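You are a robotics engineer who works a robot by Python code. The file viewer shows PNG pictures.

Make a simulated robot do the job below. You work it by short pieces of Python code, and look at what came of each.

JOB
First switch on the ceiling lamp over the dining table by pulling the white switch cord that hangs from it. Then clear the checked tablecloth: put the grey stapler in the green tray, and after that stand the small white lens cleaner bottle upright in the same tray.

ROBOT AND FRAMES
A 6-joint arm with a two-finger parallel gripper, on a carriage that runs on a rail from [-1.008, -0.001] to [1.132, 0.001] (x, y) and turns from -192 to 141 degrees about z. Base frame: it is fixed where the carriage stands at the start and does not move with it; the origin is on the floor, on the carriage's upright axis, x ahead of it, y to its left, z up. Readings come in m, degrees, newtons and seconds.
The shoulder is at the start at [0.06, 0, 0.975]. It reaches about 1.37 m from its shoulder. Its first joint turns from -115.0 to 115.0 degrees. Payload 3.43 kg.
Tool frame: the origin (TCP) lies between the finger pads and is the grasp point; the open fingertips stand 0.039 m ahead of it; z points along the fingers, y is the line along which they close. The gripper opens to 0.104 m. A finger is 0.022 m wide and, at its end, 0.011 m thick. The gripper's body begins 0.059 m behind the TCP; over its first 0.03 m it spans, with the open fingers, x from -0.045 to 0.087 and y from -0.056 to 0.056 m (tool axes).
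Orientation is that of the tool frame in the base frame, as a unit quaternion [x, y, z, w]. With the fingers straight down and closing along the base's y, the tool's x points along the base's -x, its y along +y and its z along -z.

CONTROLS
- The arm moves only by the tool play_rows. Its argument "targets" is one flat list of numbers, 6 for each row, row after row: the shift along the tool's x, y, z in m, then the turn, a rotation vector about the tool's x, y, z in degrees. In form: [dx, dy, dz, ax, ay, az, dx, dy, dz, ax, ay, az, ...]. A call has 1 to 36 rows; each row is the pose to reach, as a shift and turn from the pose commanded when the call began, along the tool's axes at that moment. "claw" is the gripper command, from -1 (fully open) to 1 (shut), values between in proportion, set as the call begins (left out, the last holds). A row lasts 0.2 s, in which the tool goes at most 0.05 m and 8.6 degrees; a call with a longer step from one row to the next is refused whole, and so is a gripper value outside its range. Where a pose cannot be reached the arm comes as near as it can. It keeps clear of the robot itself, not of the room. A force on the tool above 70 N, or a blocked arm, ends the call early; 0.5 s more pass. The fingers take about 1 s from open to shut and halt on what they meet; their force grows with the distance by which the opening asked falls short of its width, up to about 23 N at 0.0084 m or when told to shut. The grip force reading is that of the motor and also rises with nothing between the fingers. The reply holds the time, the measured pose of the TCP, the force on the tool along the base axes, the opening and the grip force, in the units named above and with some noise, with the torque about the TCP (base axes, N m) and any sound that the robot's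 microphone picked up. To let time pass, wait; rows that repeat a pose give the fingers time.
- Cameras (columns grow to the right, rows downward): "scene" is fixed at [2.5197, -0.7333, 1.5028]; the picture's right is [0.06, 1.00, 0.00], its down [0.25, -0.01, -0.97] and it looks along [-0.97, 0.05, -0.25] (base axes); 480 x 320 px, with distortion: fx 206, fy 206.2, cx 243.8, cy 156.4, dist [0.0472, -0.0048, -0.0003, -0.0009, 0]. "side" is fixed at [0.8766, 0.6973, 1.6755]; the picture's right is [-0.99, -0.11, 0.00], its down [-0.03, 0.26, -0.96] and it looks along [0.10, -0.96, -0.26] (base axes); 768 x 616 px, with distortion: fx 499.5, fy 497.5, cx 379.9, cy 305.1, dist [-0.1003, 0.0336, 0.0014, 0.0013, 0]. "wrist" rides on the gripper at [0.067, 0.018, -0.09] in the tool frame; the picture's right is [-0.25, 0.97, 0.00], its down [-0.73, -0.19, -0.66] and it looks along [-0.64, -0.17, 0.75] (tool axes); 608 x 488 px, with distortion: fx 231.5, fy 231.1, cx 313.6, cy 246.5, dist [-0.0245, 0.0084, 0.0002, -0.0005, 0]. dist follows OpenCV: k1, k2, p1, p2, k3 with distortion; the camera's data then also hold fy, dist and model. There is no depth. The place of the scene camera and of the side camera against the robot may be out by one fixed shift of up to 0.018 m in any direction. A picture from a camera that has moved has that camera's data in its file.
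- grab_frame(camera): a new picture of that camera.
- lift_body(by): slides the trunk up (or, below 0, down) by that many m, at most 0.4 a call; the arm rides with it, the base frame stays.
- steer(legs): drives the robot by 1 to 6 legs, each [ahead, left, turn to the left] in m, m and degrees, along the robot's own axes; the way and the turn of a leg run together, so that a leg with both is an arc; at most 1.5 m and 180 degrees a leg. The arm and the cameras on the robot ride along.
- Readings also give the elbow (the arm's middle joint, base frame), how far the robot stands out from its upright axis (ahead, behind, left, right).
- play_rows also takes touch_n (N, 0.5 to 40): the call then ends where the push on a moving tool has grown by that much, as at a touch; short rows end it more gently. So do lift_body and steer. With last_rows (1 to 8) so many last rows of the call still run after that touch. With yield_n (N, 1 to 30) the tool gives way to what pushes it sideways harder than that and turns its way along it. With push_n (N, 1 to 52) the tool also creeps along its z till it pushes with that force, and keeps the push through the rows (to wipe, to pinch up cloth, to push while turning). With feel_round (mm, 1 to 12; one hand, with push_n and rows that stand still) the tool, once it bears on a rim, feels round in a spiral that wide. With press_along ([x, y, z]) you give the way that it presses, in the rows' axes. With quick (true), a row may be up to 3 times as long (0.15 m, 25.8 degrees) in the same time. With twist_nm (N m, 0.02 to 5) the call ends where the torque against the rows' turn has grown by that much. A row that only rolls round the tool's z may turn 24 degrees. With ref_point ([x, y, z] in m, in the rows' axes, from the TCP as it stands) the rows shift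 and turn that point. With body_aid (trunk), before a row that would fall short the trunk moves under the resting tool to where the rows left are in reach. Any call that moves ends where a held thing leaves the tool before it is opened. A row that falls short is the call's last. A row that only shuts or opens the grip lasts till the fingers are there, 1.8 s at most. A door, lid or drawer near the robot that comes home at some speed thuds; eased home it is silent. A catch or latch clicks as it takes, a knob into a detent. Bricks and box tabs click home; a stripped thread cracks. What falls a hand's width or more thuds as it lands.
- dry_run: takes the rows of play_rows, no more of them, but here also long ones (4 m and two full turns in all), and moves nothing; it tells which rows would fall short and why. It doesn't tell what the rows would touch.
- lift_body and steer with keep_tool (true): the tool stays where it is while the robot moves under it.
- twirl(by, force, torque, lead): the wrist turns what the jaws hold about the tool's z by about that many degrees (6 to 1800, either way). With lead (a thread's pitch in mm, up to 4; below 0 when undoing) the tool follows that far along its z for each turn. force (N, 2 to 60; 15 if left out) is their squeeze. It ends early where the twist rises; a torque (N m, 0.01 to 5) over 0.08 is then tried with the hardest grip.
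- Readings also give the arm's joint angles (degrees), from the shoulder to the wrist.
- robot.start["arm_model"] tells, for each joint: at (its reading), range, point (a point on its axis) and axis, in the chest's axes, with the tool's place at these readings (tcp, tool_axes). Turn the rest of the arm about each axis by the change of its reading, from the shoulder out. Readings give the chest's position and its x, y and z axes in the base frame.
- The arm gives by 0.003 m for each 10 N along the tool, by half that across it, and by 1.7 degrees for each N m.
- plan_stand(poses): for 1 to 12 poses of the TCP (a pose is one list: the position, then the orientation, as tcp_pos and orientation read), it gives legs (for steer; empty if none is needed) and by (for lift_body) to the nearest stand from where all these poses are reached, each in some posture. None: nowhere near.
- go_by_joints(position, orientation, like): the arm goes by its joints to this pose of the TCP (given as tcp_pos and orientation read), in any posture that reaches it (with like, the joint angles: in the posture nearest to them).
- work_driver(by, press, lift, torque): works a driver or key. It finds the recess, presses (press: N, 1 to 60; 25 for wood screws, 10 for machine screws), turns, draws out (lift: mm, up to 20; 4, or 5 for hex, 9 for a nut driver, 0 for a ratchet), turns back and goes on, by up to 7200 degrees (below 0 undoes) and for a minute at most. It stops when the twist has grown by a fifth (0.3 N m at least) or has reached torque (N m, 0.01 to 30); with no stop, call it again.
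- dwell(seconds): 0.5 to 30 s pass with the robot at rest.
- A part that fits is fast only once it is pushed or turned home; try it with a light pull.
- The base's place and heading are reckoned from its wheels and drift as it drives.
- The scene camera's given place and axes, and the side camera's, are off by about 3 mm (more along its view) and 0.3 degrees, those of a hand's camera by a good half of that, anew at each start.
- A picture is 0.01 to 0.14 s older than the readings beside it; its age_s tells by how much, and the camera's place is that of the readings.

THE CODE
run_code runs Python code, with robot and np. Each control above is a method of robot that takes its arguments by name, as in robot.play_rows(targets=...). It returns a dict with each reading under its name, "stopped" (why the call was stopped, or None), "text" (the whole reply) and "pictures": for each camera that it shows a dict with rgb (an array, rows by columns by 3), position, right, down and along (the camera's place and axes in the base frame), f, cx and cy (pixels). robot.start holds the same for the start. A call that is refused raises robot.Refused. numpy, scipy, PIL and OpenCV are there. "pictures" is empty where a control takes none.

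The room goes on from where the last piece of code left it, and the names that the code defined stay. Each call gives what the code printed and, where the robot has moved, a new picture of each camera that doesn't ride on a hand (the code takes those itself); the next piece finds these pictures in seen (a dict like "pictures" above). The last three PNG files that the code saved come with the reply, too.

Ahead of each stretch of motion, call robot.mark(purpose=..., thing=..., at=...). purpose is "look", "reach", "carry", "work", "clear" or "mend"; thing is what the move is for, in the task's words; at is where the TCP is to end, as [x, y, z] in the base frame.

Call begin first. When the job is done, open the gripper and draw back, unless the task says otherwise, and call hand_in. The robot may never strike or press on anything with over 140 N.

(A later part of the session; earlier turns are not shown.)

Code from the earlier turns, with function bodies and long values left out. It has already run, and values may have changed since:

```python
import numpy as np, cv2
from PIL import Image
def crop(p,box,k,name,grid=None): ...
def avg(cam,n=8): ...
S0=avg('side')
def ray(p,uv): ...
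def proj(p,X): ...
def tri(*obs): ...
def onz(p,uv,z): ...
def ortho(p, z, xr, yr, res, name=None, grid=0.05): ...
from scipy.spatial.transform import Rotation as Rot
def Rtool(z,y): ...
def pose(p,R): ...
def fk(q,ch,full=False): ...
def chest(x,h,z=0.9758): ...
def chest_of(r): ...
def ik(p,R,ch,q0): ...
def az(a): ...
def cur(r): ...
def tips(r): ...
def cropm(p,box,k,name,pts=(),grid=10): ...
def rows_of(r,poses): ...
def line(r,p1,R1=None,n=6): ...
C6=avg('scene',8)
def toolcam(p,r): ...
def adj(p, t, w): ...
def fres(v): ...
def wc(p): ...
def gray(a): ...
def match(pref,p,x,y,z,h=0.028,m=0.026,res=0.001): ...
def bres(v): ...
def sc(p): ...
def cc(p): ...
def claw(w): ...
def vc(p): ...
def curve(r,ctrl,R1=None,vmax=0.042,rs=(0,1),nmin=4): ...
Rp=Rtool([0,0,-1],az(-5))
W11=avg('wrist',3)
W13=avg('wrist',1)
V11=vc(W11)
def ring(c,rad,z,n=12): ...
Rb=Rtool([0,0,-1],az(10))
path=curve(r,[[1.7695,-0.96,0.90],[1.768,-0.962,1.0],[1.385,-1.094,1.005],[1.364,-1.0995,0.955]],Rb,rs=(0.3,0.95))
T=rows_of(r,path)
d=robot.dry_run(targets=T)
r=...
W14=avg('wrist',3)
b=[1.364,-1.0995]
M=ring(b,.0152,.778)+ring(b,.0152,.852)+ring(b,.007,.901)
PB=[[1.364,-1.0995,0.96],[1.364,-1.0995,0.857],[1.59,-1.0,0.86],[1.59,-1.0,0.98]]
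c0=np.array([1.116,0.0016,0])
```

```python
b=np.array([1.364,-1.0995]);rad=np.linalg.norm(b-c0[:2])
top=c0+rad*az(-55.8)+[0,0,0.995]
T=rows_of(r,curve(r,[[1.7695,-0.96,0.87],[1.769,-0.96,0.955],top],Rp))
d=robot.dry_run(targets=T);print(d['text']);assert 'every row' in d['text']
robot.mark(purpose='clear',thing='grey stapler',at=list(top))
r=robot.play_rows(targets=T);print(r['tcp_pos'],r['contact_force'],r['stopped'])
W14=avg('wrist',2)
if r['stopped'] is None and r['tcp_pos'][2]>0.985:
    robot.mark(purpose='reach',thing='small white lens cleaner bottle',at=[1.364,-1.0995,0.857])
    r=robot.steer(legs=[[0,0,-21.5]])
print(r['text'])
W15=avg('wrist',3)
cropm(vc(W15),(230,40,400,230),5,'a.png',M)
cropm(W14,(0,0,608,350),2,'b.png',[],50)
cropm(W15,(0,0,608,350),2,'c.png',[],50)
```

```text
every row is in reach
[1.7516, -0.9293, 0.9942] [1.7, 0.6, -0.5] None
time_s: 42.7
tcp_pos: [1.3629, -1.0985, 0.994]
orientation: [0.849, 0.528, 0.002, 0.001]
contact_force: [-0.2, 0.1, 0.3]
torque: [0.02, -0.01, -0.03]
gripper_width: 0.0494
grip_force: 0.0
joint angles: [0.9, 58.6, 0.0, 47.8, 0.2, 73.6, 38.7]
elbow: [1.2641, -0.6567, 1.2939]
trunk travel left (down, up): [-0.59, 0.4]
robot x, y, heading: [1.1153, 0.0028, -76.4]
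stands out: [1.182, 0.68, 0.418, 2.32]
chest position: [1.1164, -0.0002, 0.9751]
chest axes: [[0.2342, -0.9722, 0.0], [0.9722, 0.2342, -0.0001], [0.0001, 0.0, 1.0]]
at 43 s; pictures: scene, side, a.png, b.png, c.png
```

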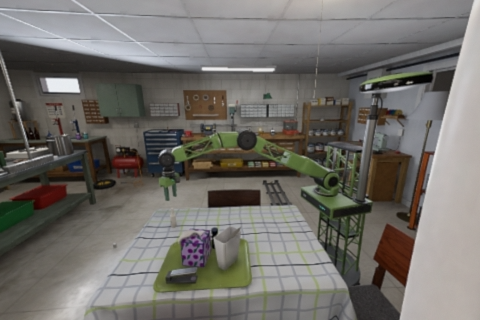

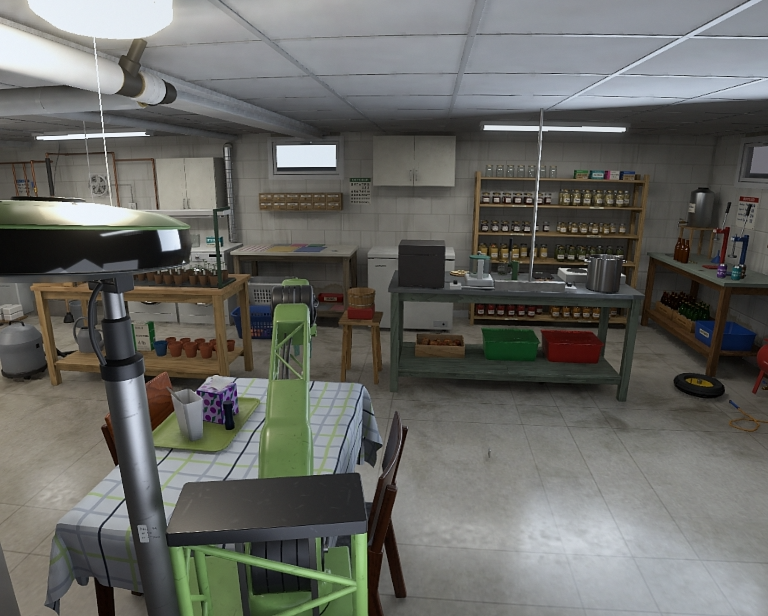

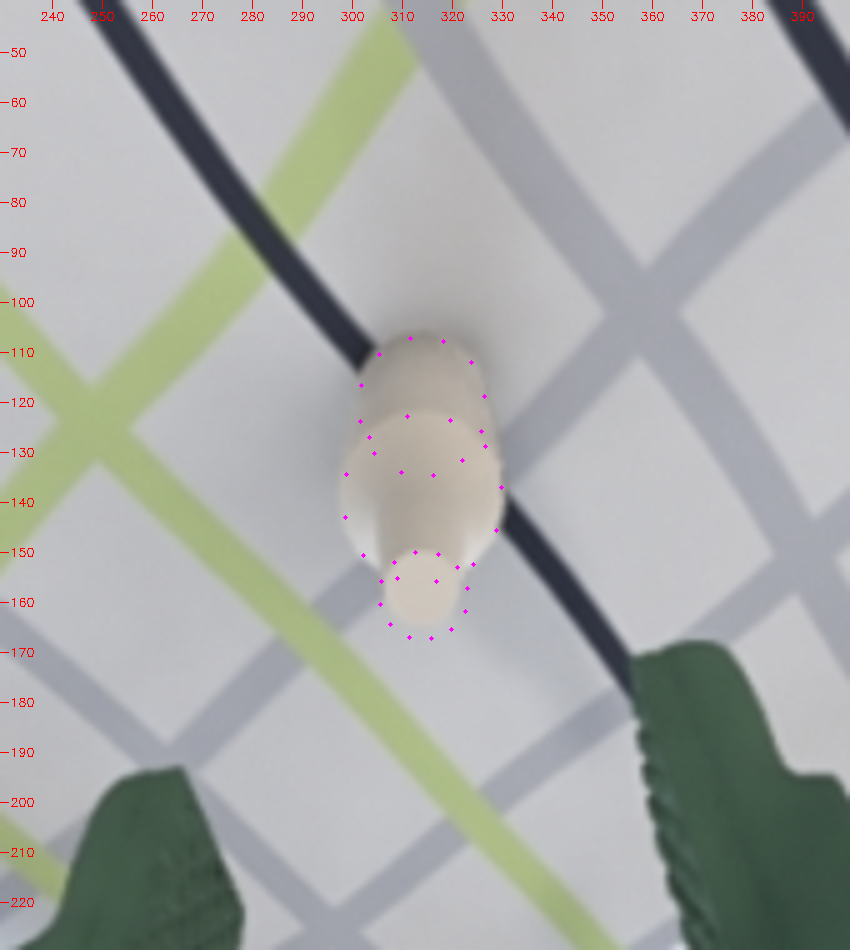

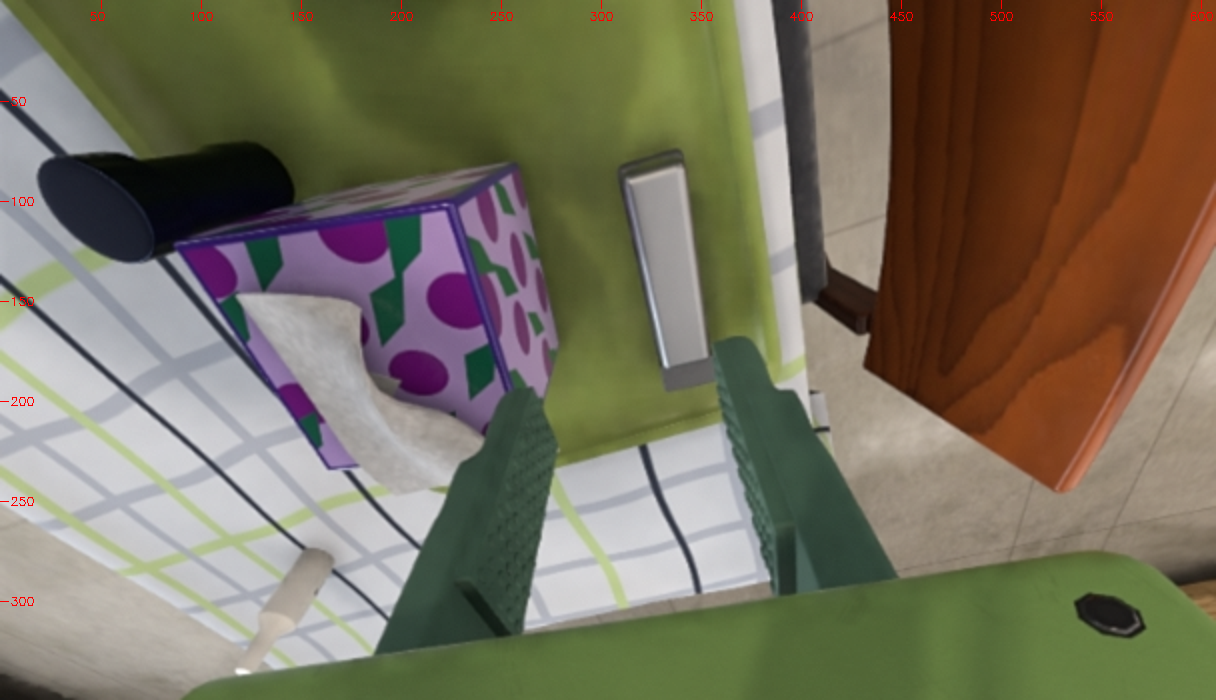

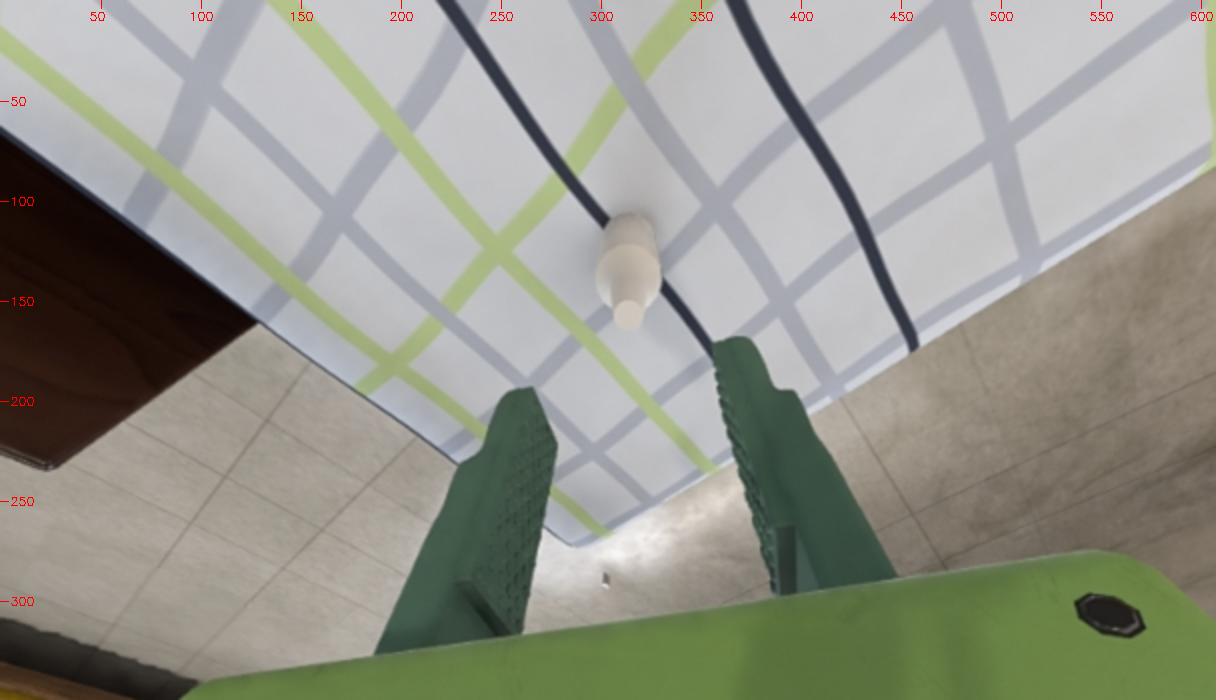

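```python
Rg=Rtool([0,0,-1],az(-3));g=np.array([1.3642,-1.0986,0.857])
T=rows_of(r,line(r,g,Rg,9));d=robot.dry_run(targets=T);assert 'every row' in d['text'],d['text']
r=robot.play_rows(targets=T,claw=claw(0.056))
print(r['text'])
W16=avg('wrist',2)
p0,R0=cur(r)
cropm(vc(W16),(200,130,430,330),4,'a.png',ring(p0,.0155,.852)+ring(p0,.0155,.778))
```

```text
time_s: 45.6
tcp_pos: [1.3642, -1.0992, 0.8575]
orientation: [0.725, 0.689, 0.001, -0.001]
contact_force: [1.0, 0.4, -0.2]
torque: [-0.03, 0.0, 0.01]
gripper_width: 0.0555
grip_force: 0.0
joint angles: [0.8, 63.4, 0.0, 53.9, 0.0, 62.7, 15.5]
elbow: [1.2699, -0.678, 1.2412]
joints allow a turn about the tool's z of: [150.0, -180.0]
trunk travel left (down, up): [-0.59, 0.4]
robot x, y, heading: [1.1152, 0.0029, -76.4]
stands out: [1.182, 0.679, 0.418, 2.32]
chest position: [1.1163, -0.0002, 0.975]
chest axes: [[0.2337, -0.9723, 0.0], [0.9723, 0.2337, 0.0], [0.0, 0.0, 1.0]]
at 46 s; pictures: scene, side, a.png
```

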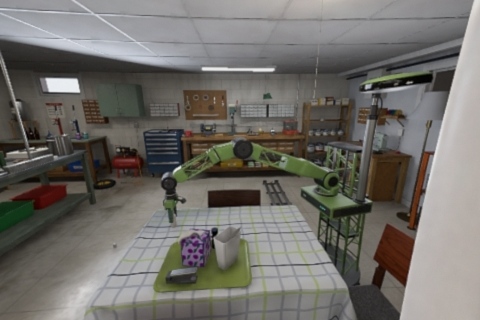

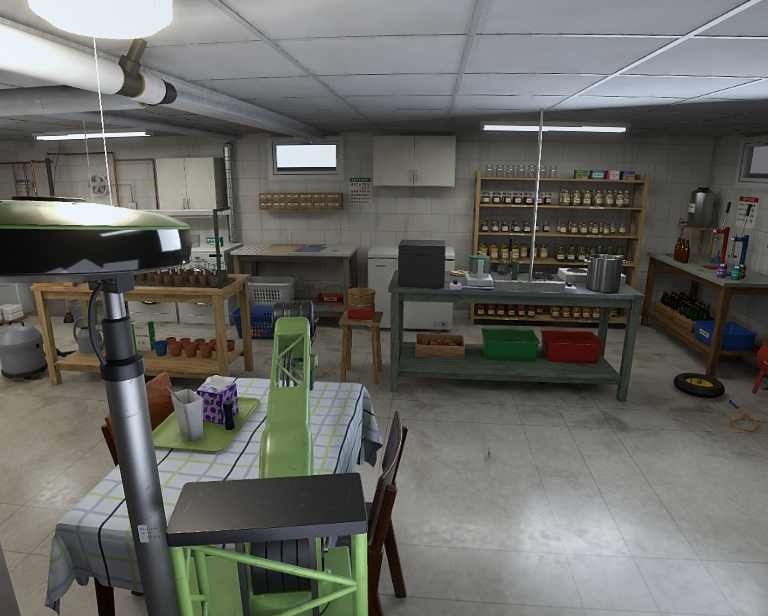

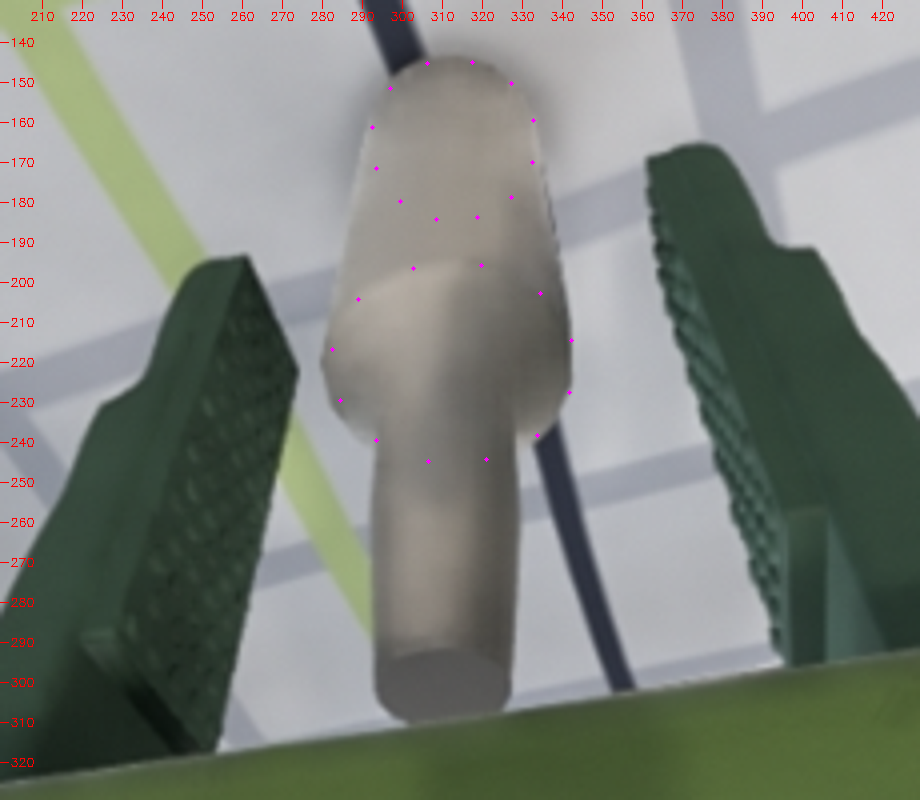

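```python
print('tissue',tri((V11,(8,127)),(vc(W14),(120,146))),tri((V11,(93,138)),(vc(W14),(180,152))))
r=robot.play_rows(targets=[0]*6,claw=claw(0.025))
print(r['tcp_pos'],r['gripper_width'],r['grip_force'],r['contact_force'],r['stopped'])
zb=r['tcp_pos'][2];W17=avg('wrist',1)
assert 0.027<r['gripper_width']<0.036 and r['grip_force']>8
T=rows_of(r,curve(r,[[1.366,-1.099,0.94],[1.586,-1.004,0.95],[1.59,-1.001,0.885]],Rb))
d=robot.dry_run(targets=T);assert 'every row' in d['text'],d['text']
robot.mark(purpose='carry',thing='small white lens cleaner bottle',at=[1.59,-1.001,0.861])
r=robot.play_rows(targets=T)
print(r['text'])
W18=avg('wrist',2);C18=avg('scene',4)
p0,R0=cur(r)
cropm(vc(W18),(0,0,608,350),2,'a.png',ring(p0,.0155,.7815),50)
Image.fromarray(np.hstack([W17['rgb'][120:330,230:400],W18['rgb'][120:330,230:400]])).resize((1020,630),Image.BICUBIC).save('b.png')
cropm(C18,(130,160,270,300),7,'c.png')
```

```text
tissue (array([ 1.615 , -0.8719,  0.9032]), [0.0, 0.0]) (array([ 1.6511, -0.8921,  0.8974]), [0.0006, 0.0006])
[1.3641, -1.0992, 0.8576] 0.032 13.4 [-0.6, -0.4, 0.9] None
time_s: 49.5
tcp_pos: [1.5906, -1.001, 0.8839]
orientation: [0.643, 0.765, 0.001, 0.0]
contact_force: [0.2, 0.0, -0.9]
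torque: [0.0, -0.01, 0.01]
gripper_width: 0.032
grip_force: 13.5
joint angles: [-12.5, 60.4, 0.0, 57.9, 0.1, 61.8, 16.1]
elbow: [1.4033, -0.6173, 1.2749]
joints allow a turn about the tool's z of: [150.0, -180.0]
trunk travel left (down, up): [-0.59, 0.4]
robot x, y, heading: [1.1152, 0.0029, -76.4]
stands out: [1.148, 0.679, 0.418, 2.32]
chest position: [1.1163, -0.0003, 0.9751]
chest axes: [[0.2337, -0.9723, -0.0001], [0.9723, 0.2337, 0.0], [0.0001, -0.0001, 1.0]]
at 50 s; pictures: scene, side, a.png, b.png, c.png
```

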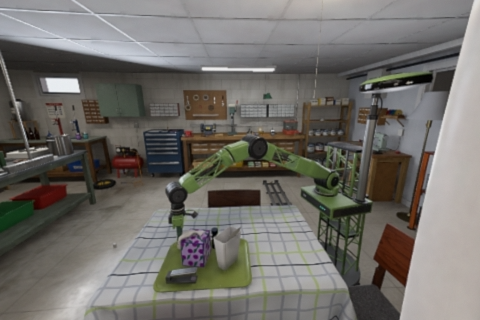

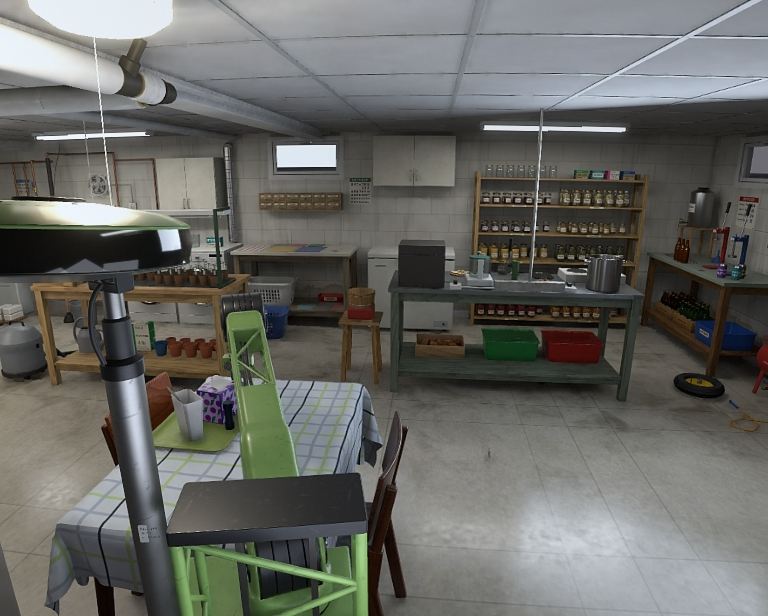

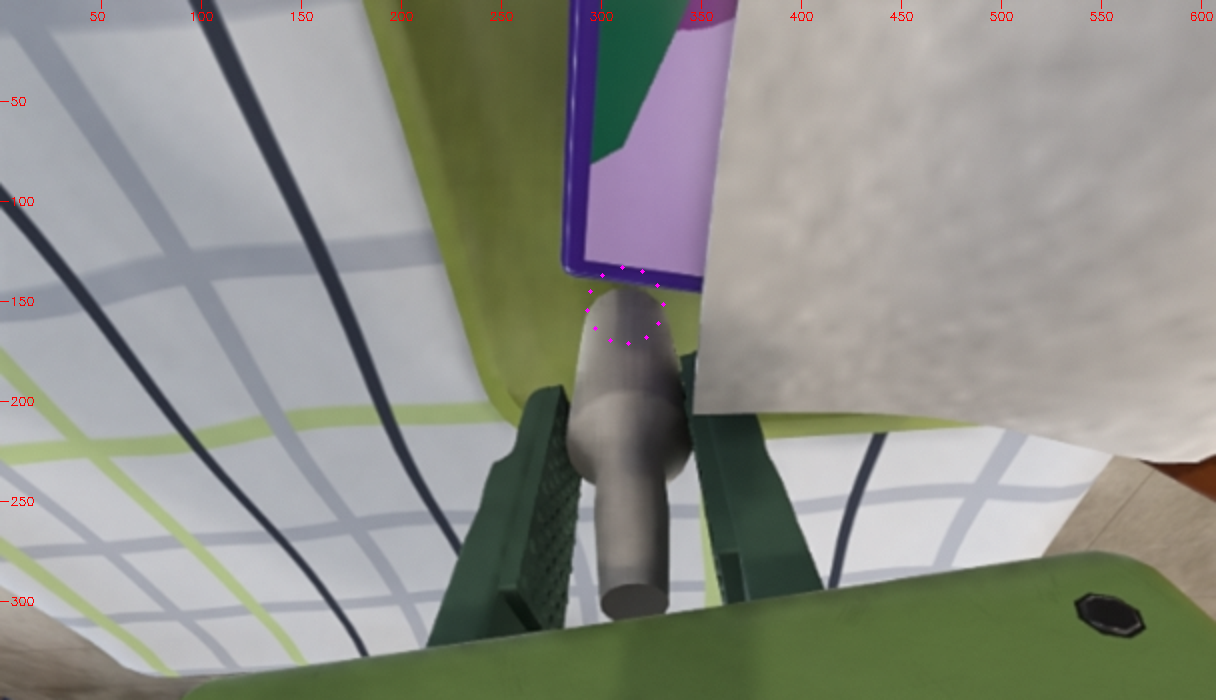

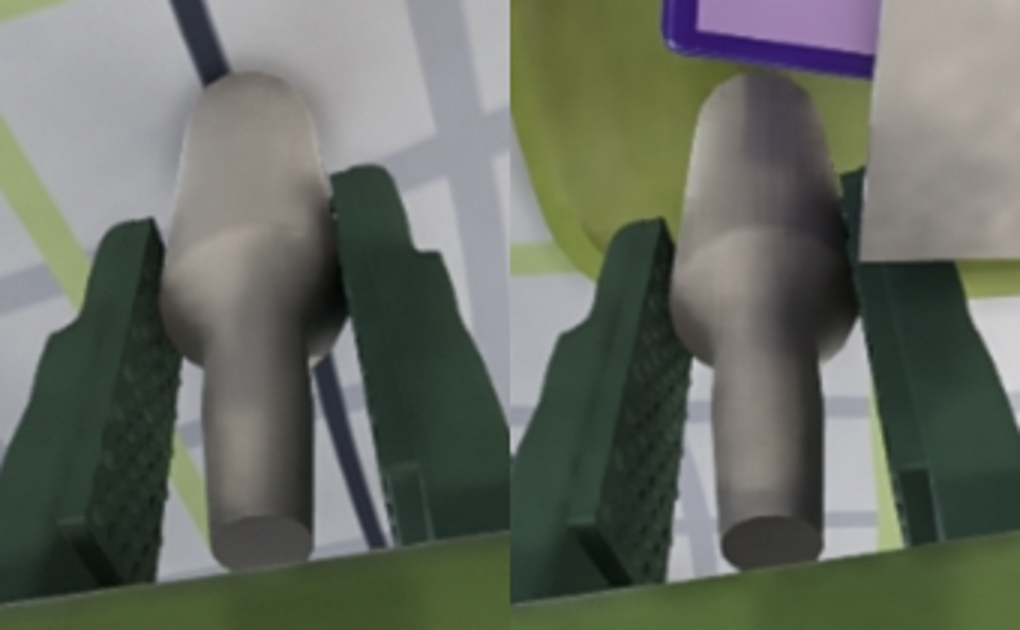

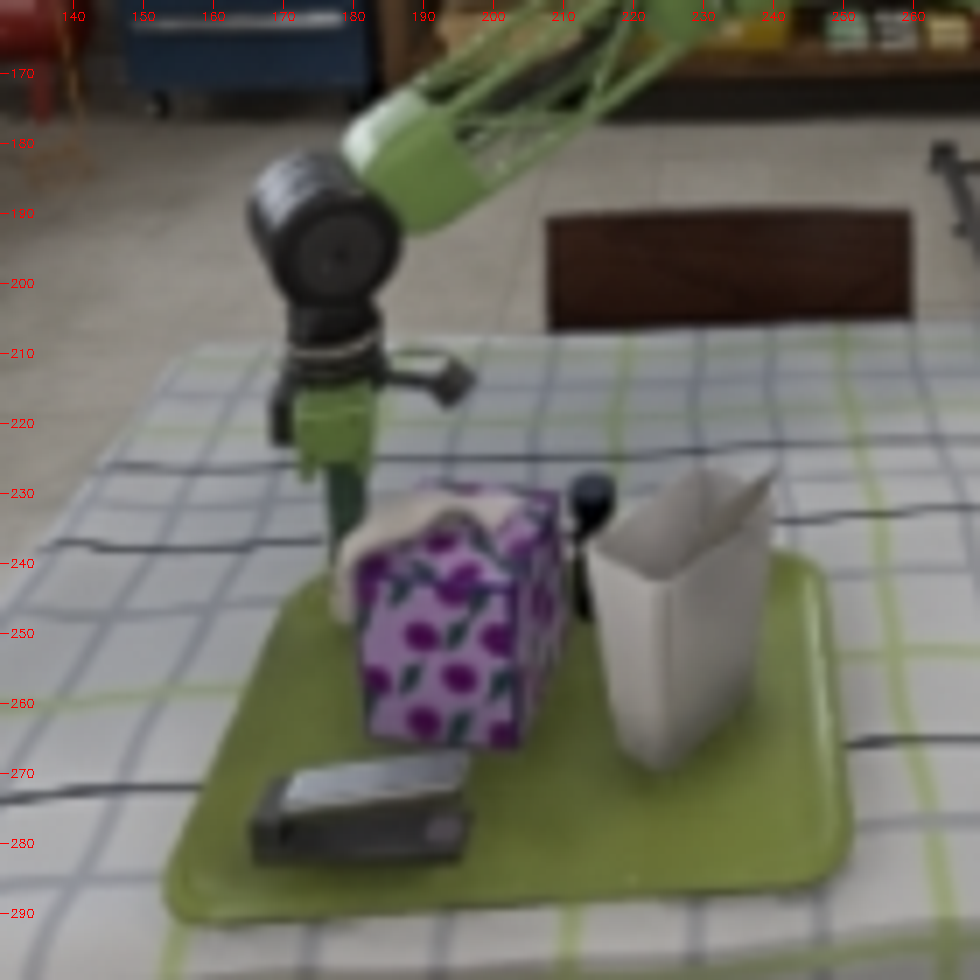

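```python
p0,R0=cur(r);e=np.array([1.587,-1.003])
zs=[0.879,0.8745,0.870,0.867,0.865,0.8635,0.862,0.8605,0.859,0.8575]
ps=[(np.r_[p0[:2]+(e-p0[:2])*min(1,(i+1)/3),z],Rb) for i,z in enumerate(zs)]
r=robot.play_rows(targets=rows_of(r,ps),touch_n=2)
print(r['text'])
W19=avg('wrist',2)
Image.fromarray(np.hstack([W18['rgb'][120:330,230:400],W19['rgb'][120:330,230:400]])).resize((1020,630),Image.BICUBIC).save('b.png')
```

```text
time_s: 51.8
tcp_pos: [1.5861, -1.002, 0.8626]
orientation: [0.643, 0.765, 0.0, 0.001]
contact_force: [-0.3, -1.3, 0.2]
torque: [0.0, 0.01, 0.03]
gripper_width: 0.032
grip_force: 13.8
joint angles: [-12.3, 61.3, 0.0, 58.6, 0.1, 60.1, 15.8]
elbow: [1.4027, -0.6235, 1.2682]
joints allow a turn about the tool's z of: [150.0, -180.0]
trunk travel left (down, up): [-0.59, 0.4]
robot x, y, heading: [1.1152, 0.0029, -76.4]
stands out: [1.149, 0.679, 0.418, 2.32]
chest position: [1.1163, -0.0002, 0.975]
chest axes: [[0.2337, -0.9723, 0.0], [0.9723, 0.2337, 0.0], [0.0, 0.0, 1.0]]
stopped in row 9: the force on the tool changed by as much as was asked; the commanded pose now lies on the row's line, as far along as the tool got
at 52 s; pictures: scene, side, b.png
```

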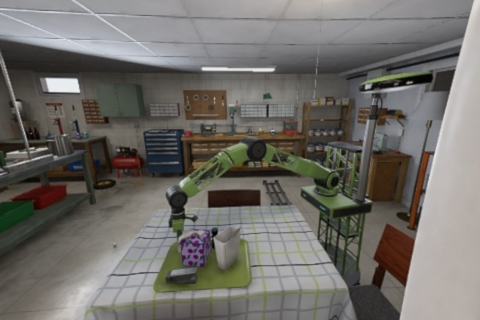

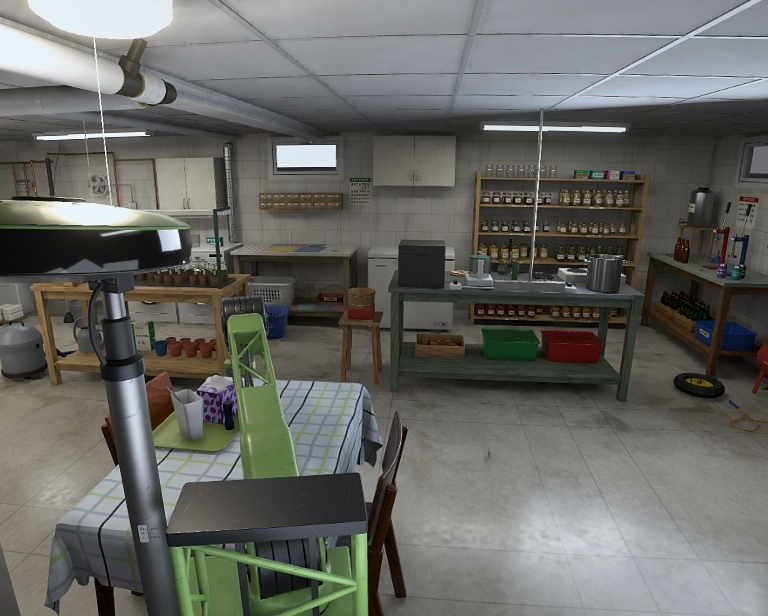

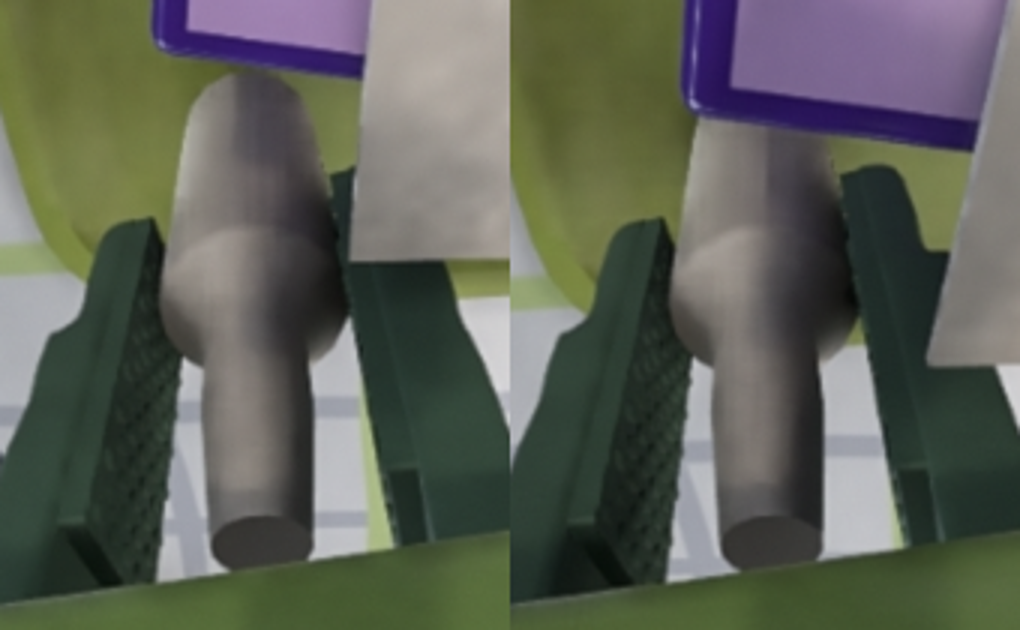

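```python
end=[1.52,-0.92,1.08]
robot.mark(purpose='clear',thing='small white lens cleaner bottle',at=end)
r=robot.play_rows(targets=[0]*6,claw=claw(0.054))
print(r['gripper_width'],r['contact_force'],r['stopped'],[l for l in r['text'].split('\n') if 'heard' in l])
assert r['gripper_width']>0.048
p0,R0=cur(r)
T=rows_of(r,curve(r,[p0+[0,0,0.05],p0+[0,0,0.15],end],Rb))
d=robot.dry_run(targets=T);assert 'every row' in d['text'],d['text']
r=robot.play_rows(targets=T)
print(r['text'])
W20=avg('wrist',3);C20=avg('scene',6);S20=avg('side',4)
cropm(vc(W20),(0,0,608,350),2,'a.png',ring(p0,.0155,.7815)+ring(p0,.006,.905),50)
Image.fromarray(np.hstack([C6['rgb'][195:300,140:300],C20['rgb'][195:300,140:300]])).resize((1600,525),Image.BICUBIC).save('b.png')
Image.fromarray(np.hstack([S0['rgb'][360:470,130:280],S20['rgb'][360:470,130:280]])).resize((1500,550),Image.BICUBIC).save('c.png')
```

```text
0.054 [0.6, -0.5, 0.5] None []
time_s: 55.2
tcp_pos: [1.5222, -0.9204, 1.0791]
orientation: [0.641, 0.768, -0.003, -0.001]
contact_force: [0.1, -0.3, 0.3]
torque: [-0.02, 0.03, 0.01]
gripper_width: 0.054
grip_force: 0.0
joint angles: [-11.0, 43.6, 0.0, 71.0, -0.2, 65.3, 14.3]
elbow: [1.3404, -0.5233, 1.4435]
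joints allow a turn about the tool's z of: [150.0, -180.0]
trunk travel left (down, up): [-0.59, 0.4]
robot x, y, heading: [1.1152, 0.0029, -76.4]
stands out: [1.05, 0.679, 0.418, 2.32]
chest position: [1.1162, -0.0002, 0.9751]
chest axes: [[0.2337, -0.9723, 0.0001], [0.9723, 0.2337, 0.0], [0.0, 0.0001, 1.0]]
at 55 s; pictures: scene, side, a.png, b.png, c.png
```

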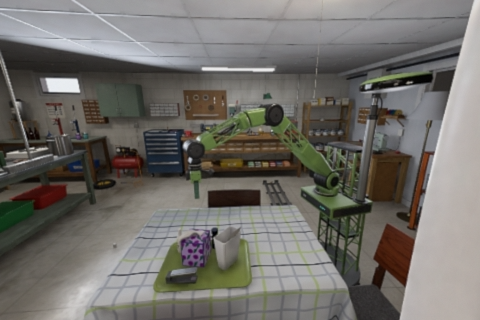

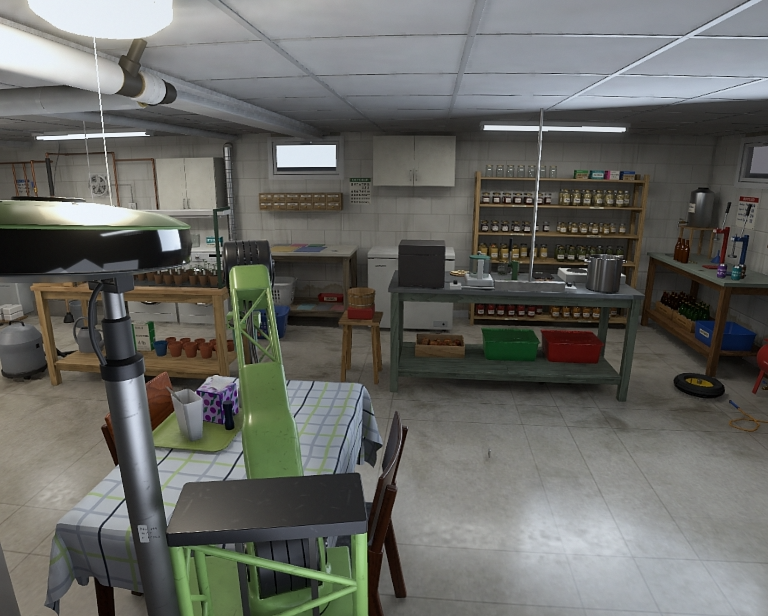

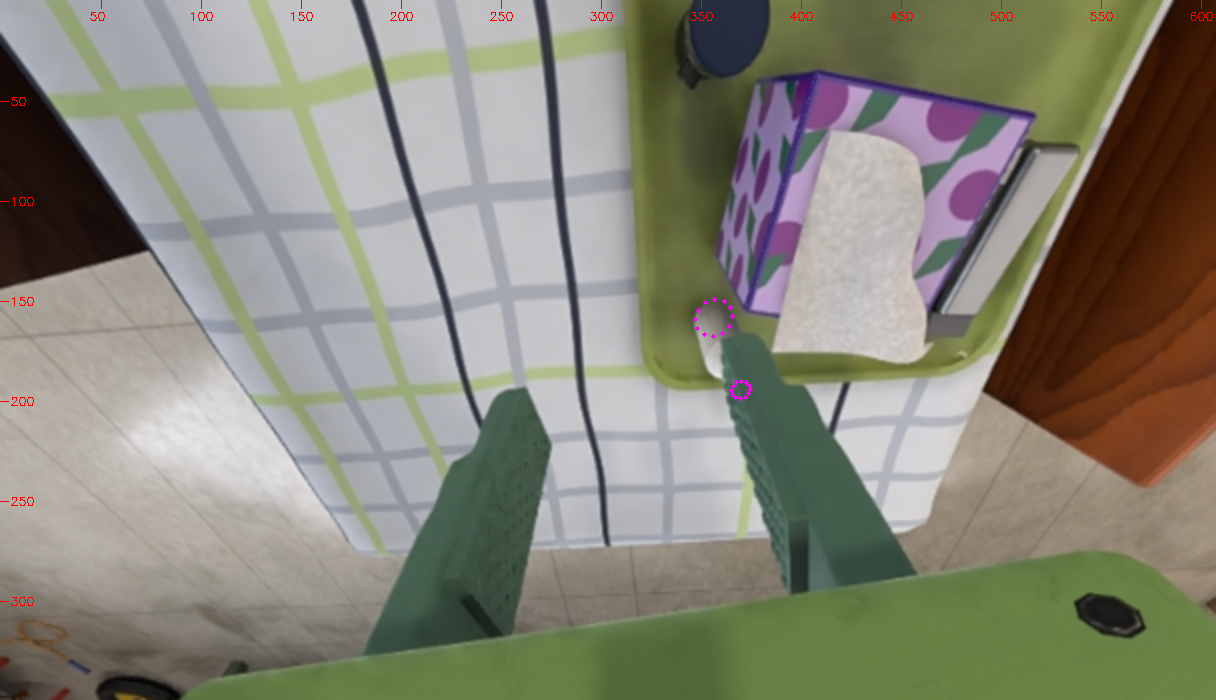

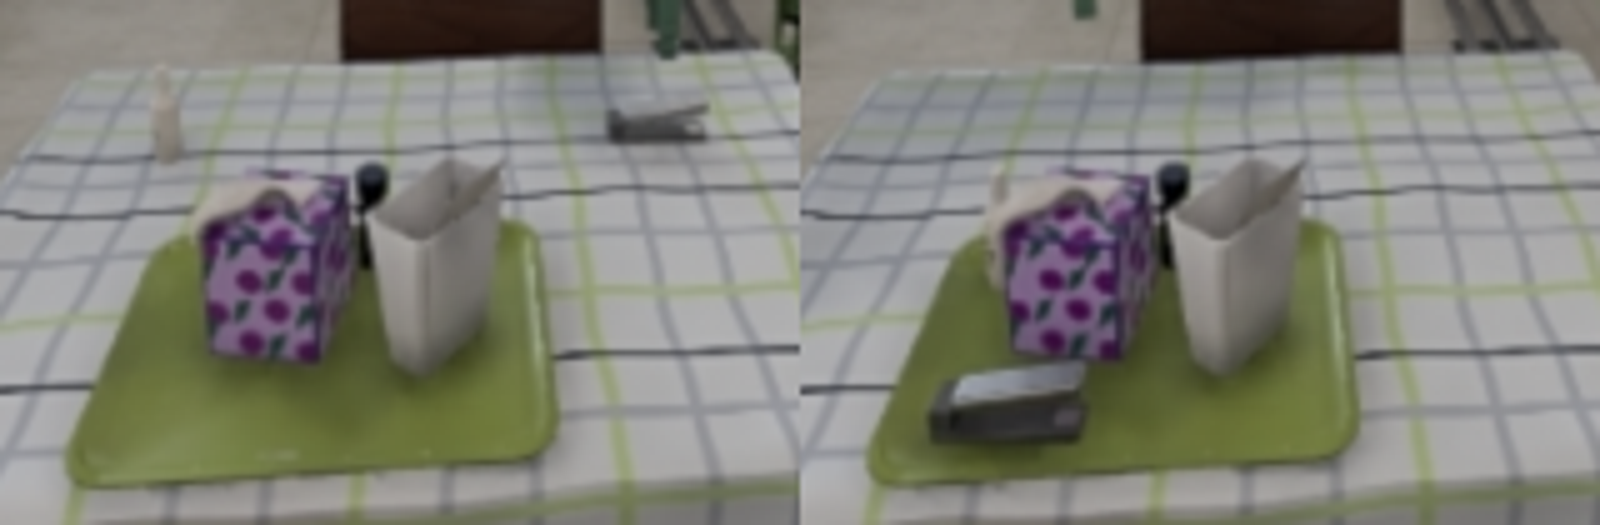

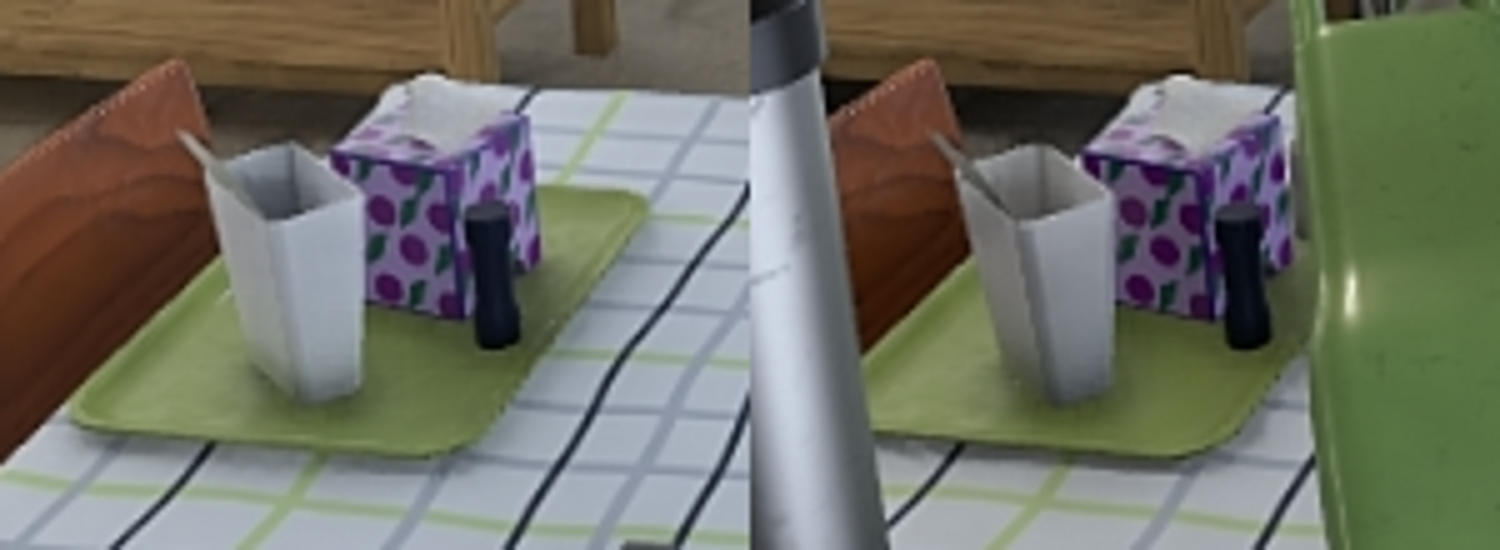

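```python
r=robot.play_rows(targets=[0]*6,claw=-1)
print(r['gripper_width'],r['stopped'])
W21=avg('wrist',3)
cropm(vc(W21),(300,110,420,230),7,'a.png',ring(p0,.0155,.7825)+ring(p0,.006,.906))
```

```text
0.1035 None
at 56 s; pictures: scene, side, a.png
```

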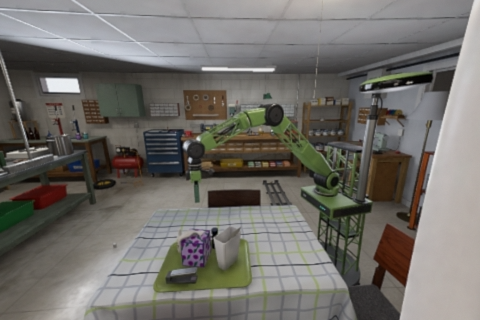

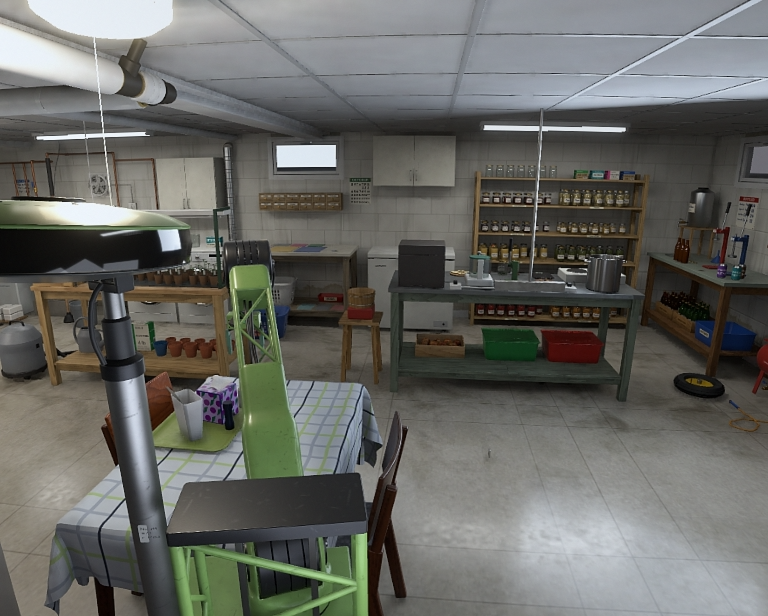

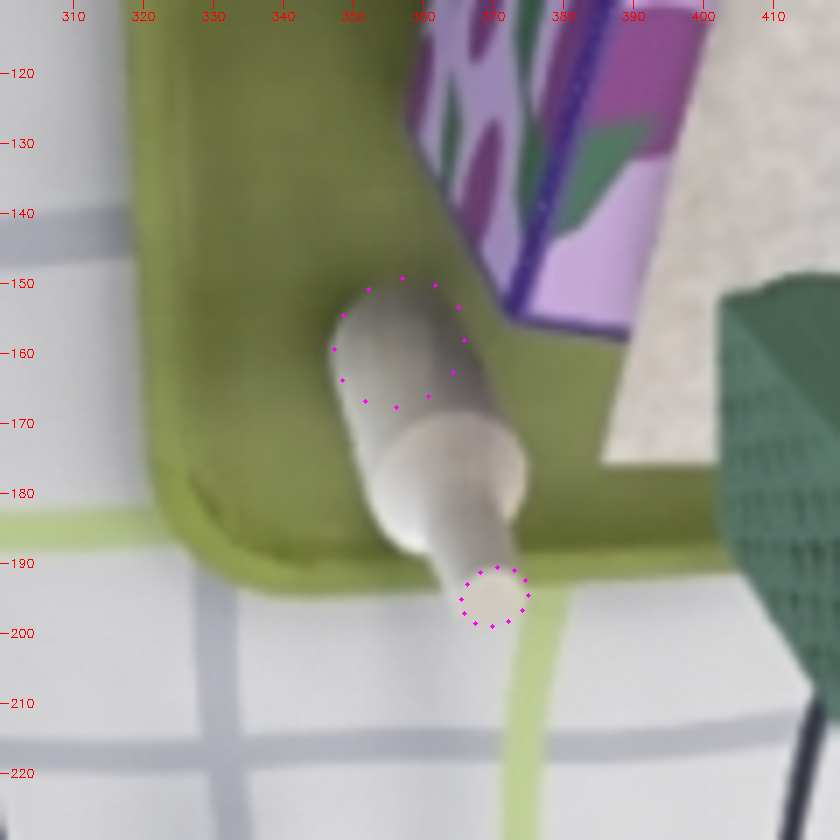

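Request:
hand_in()

```text
Handed in.
```

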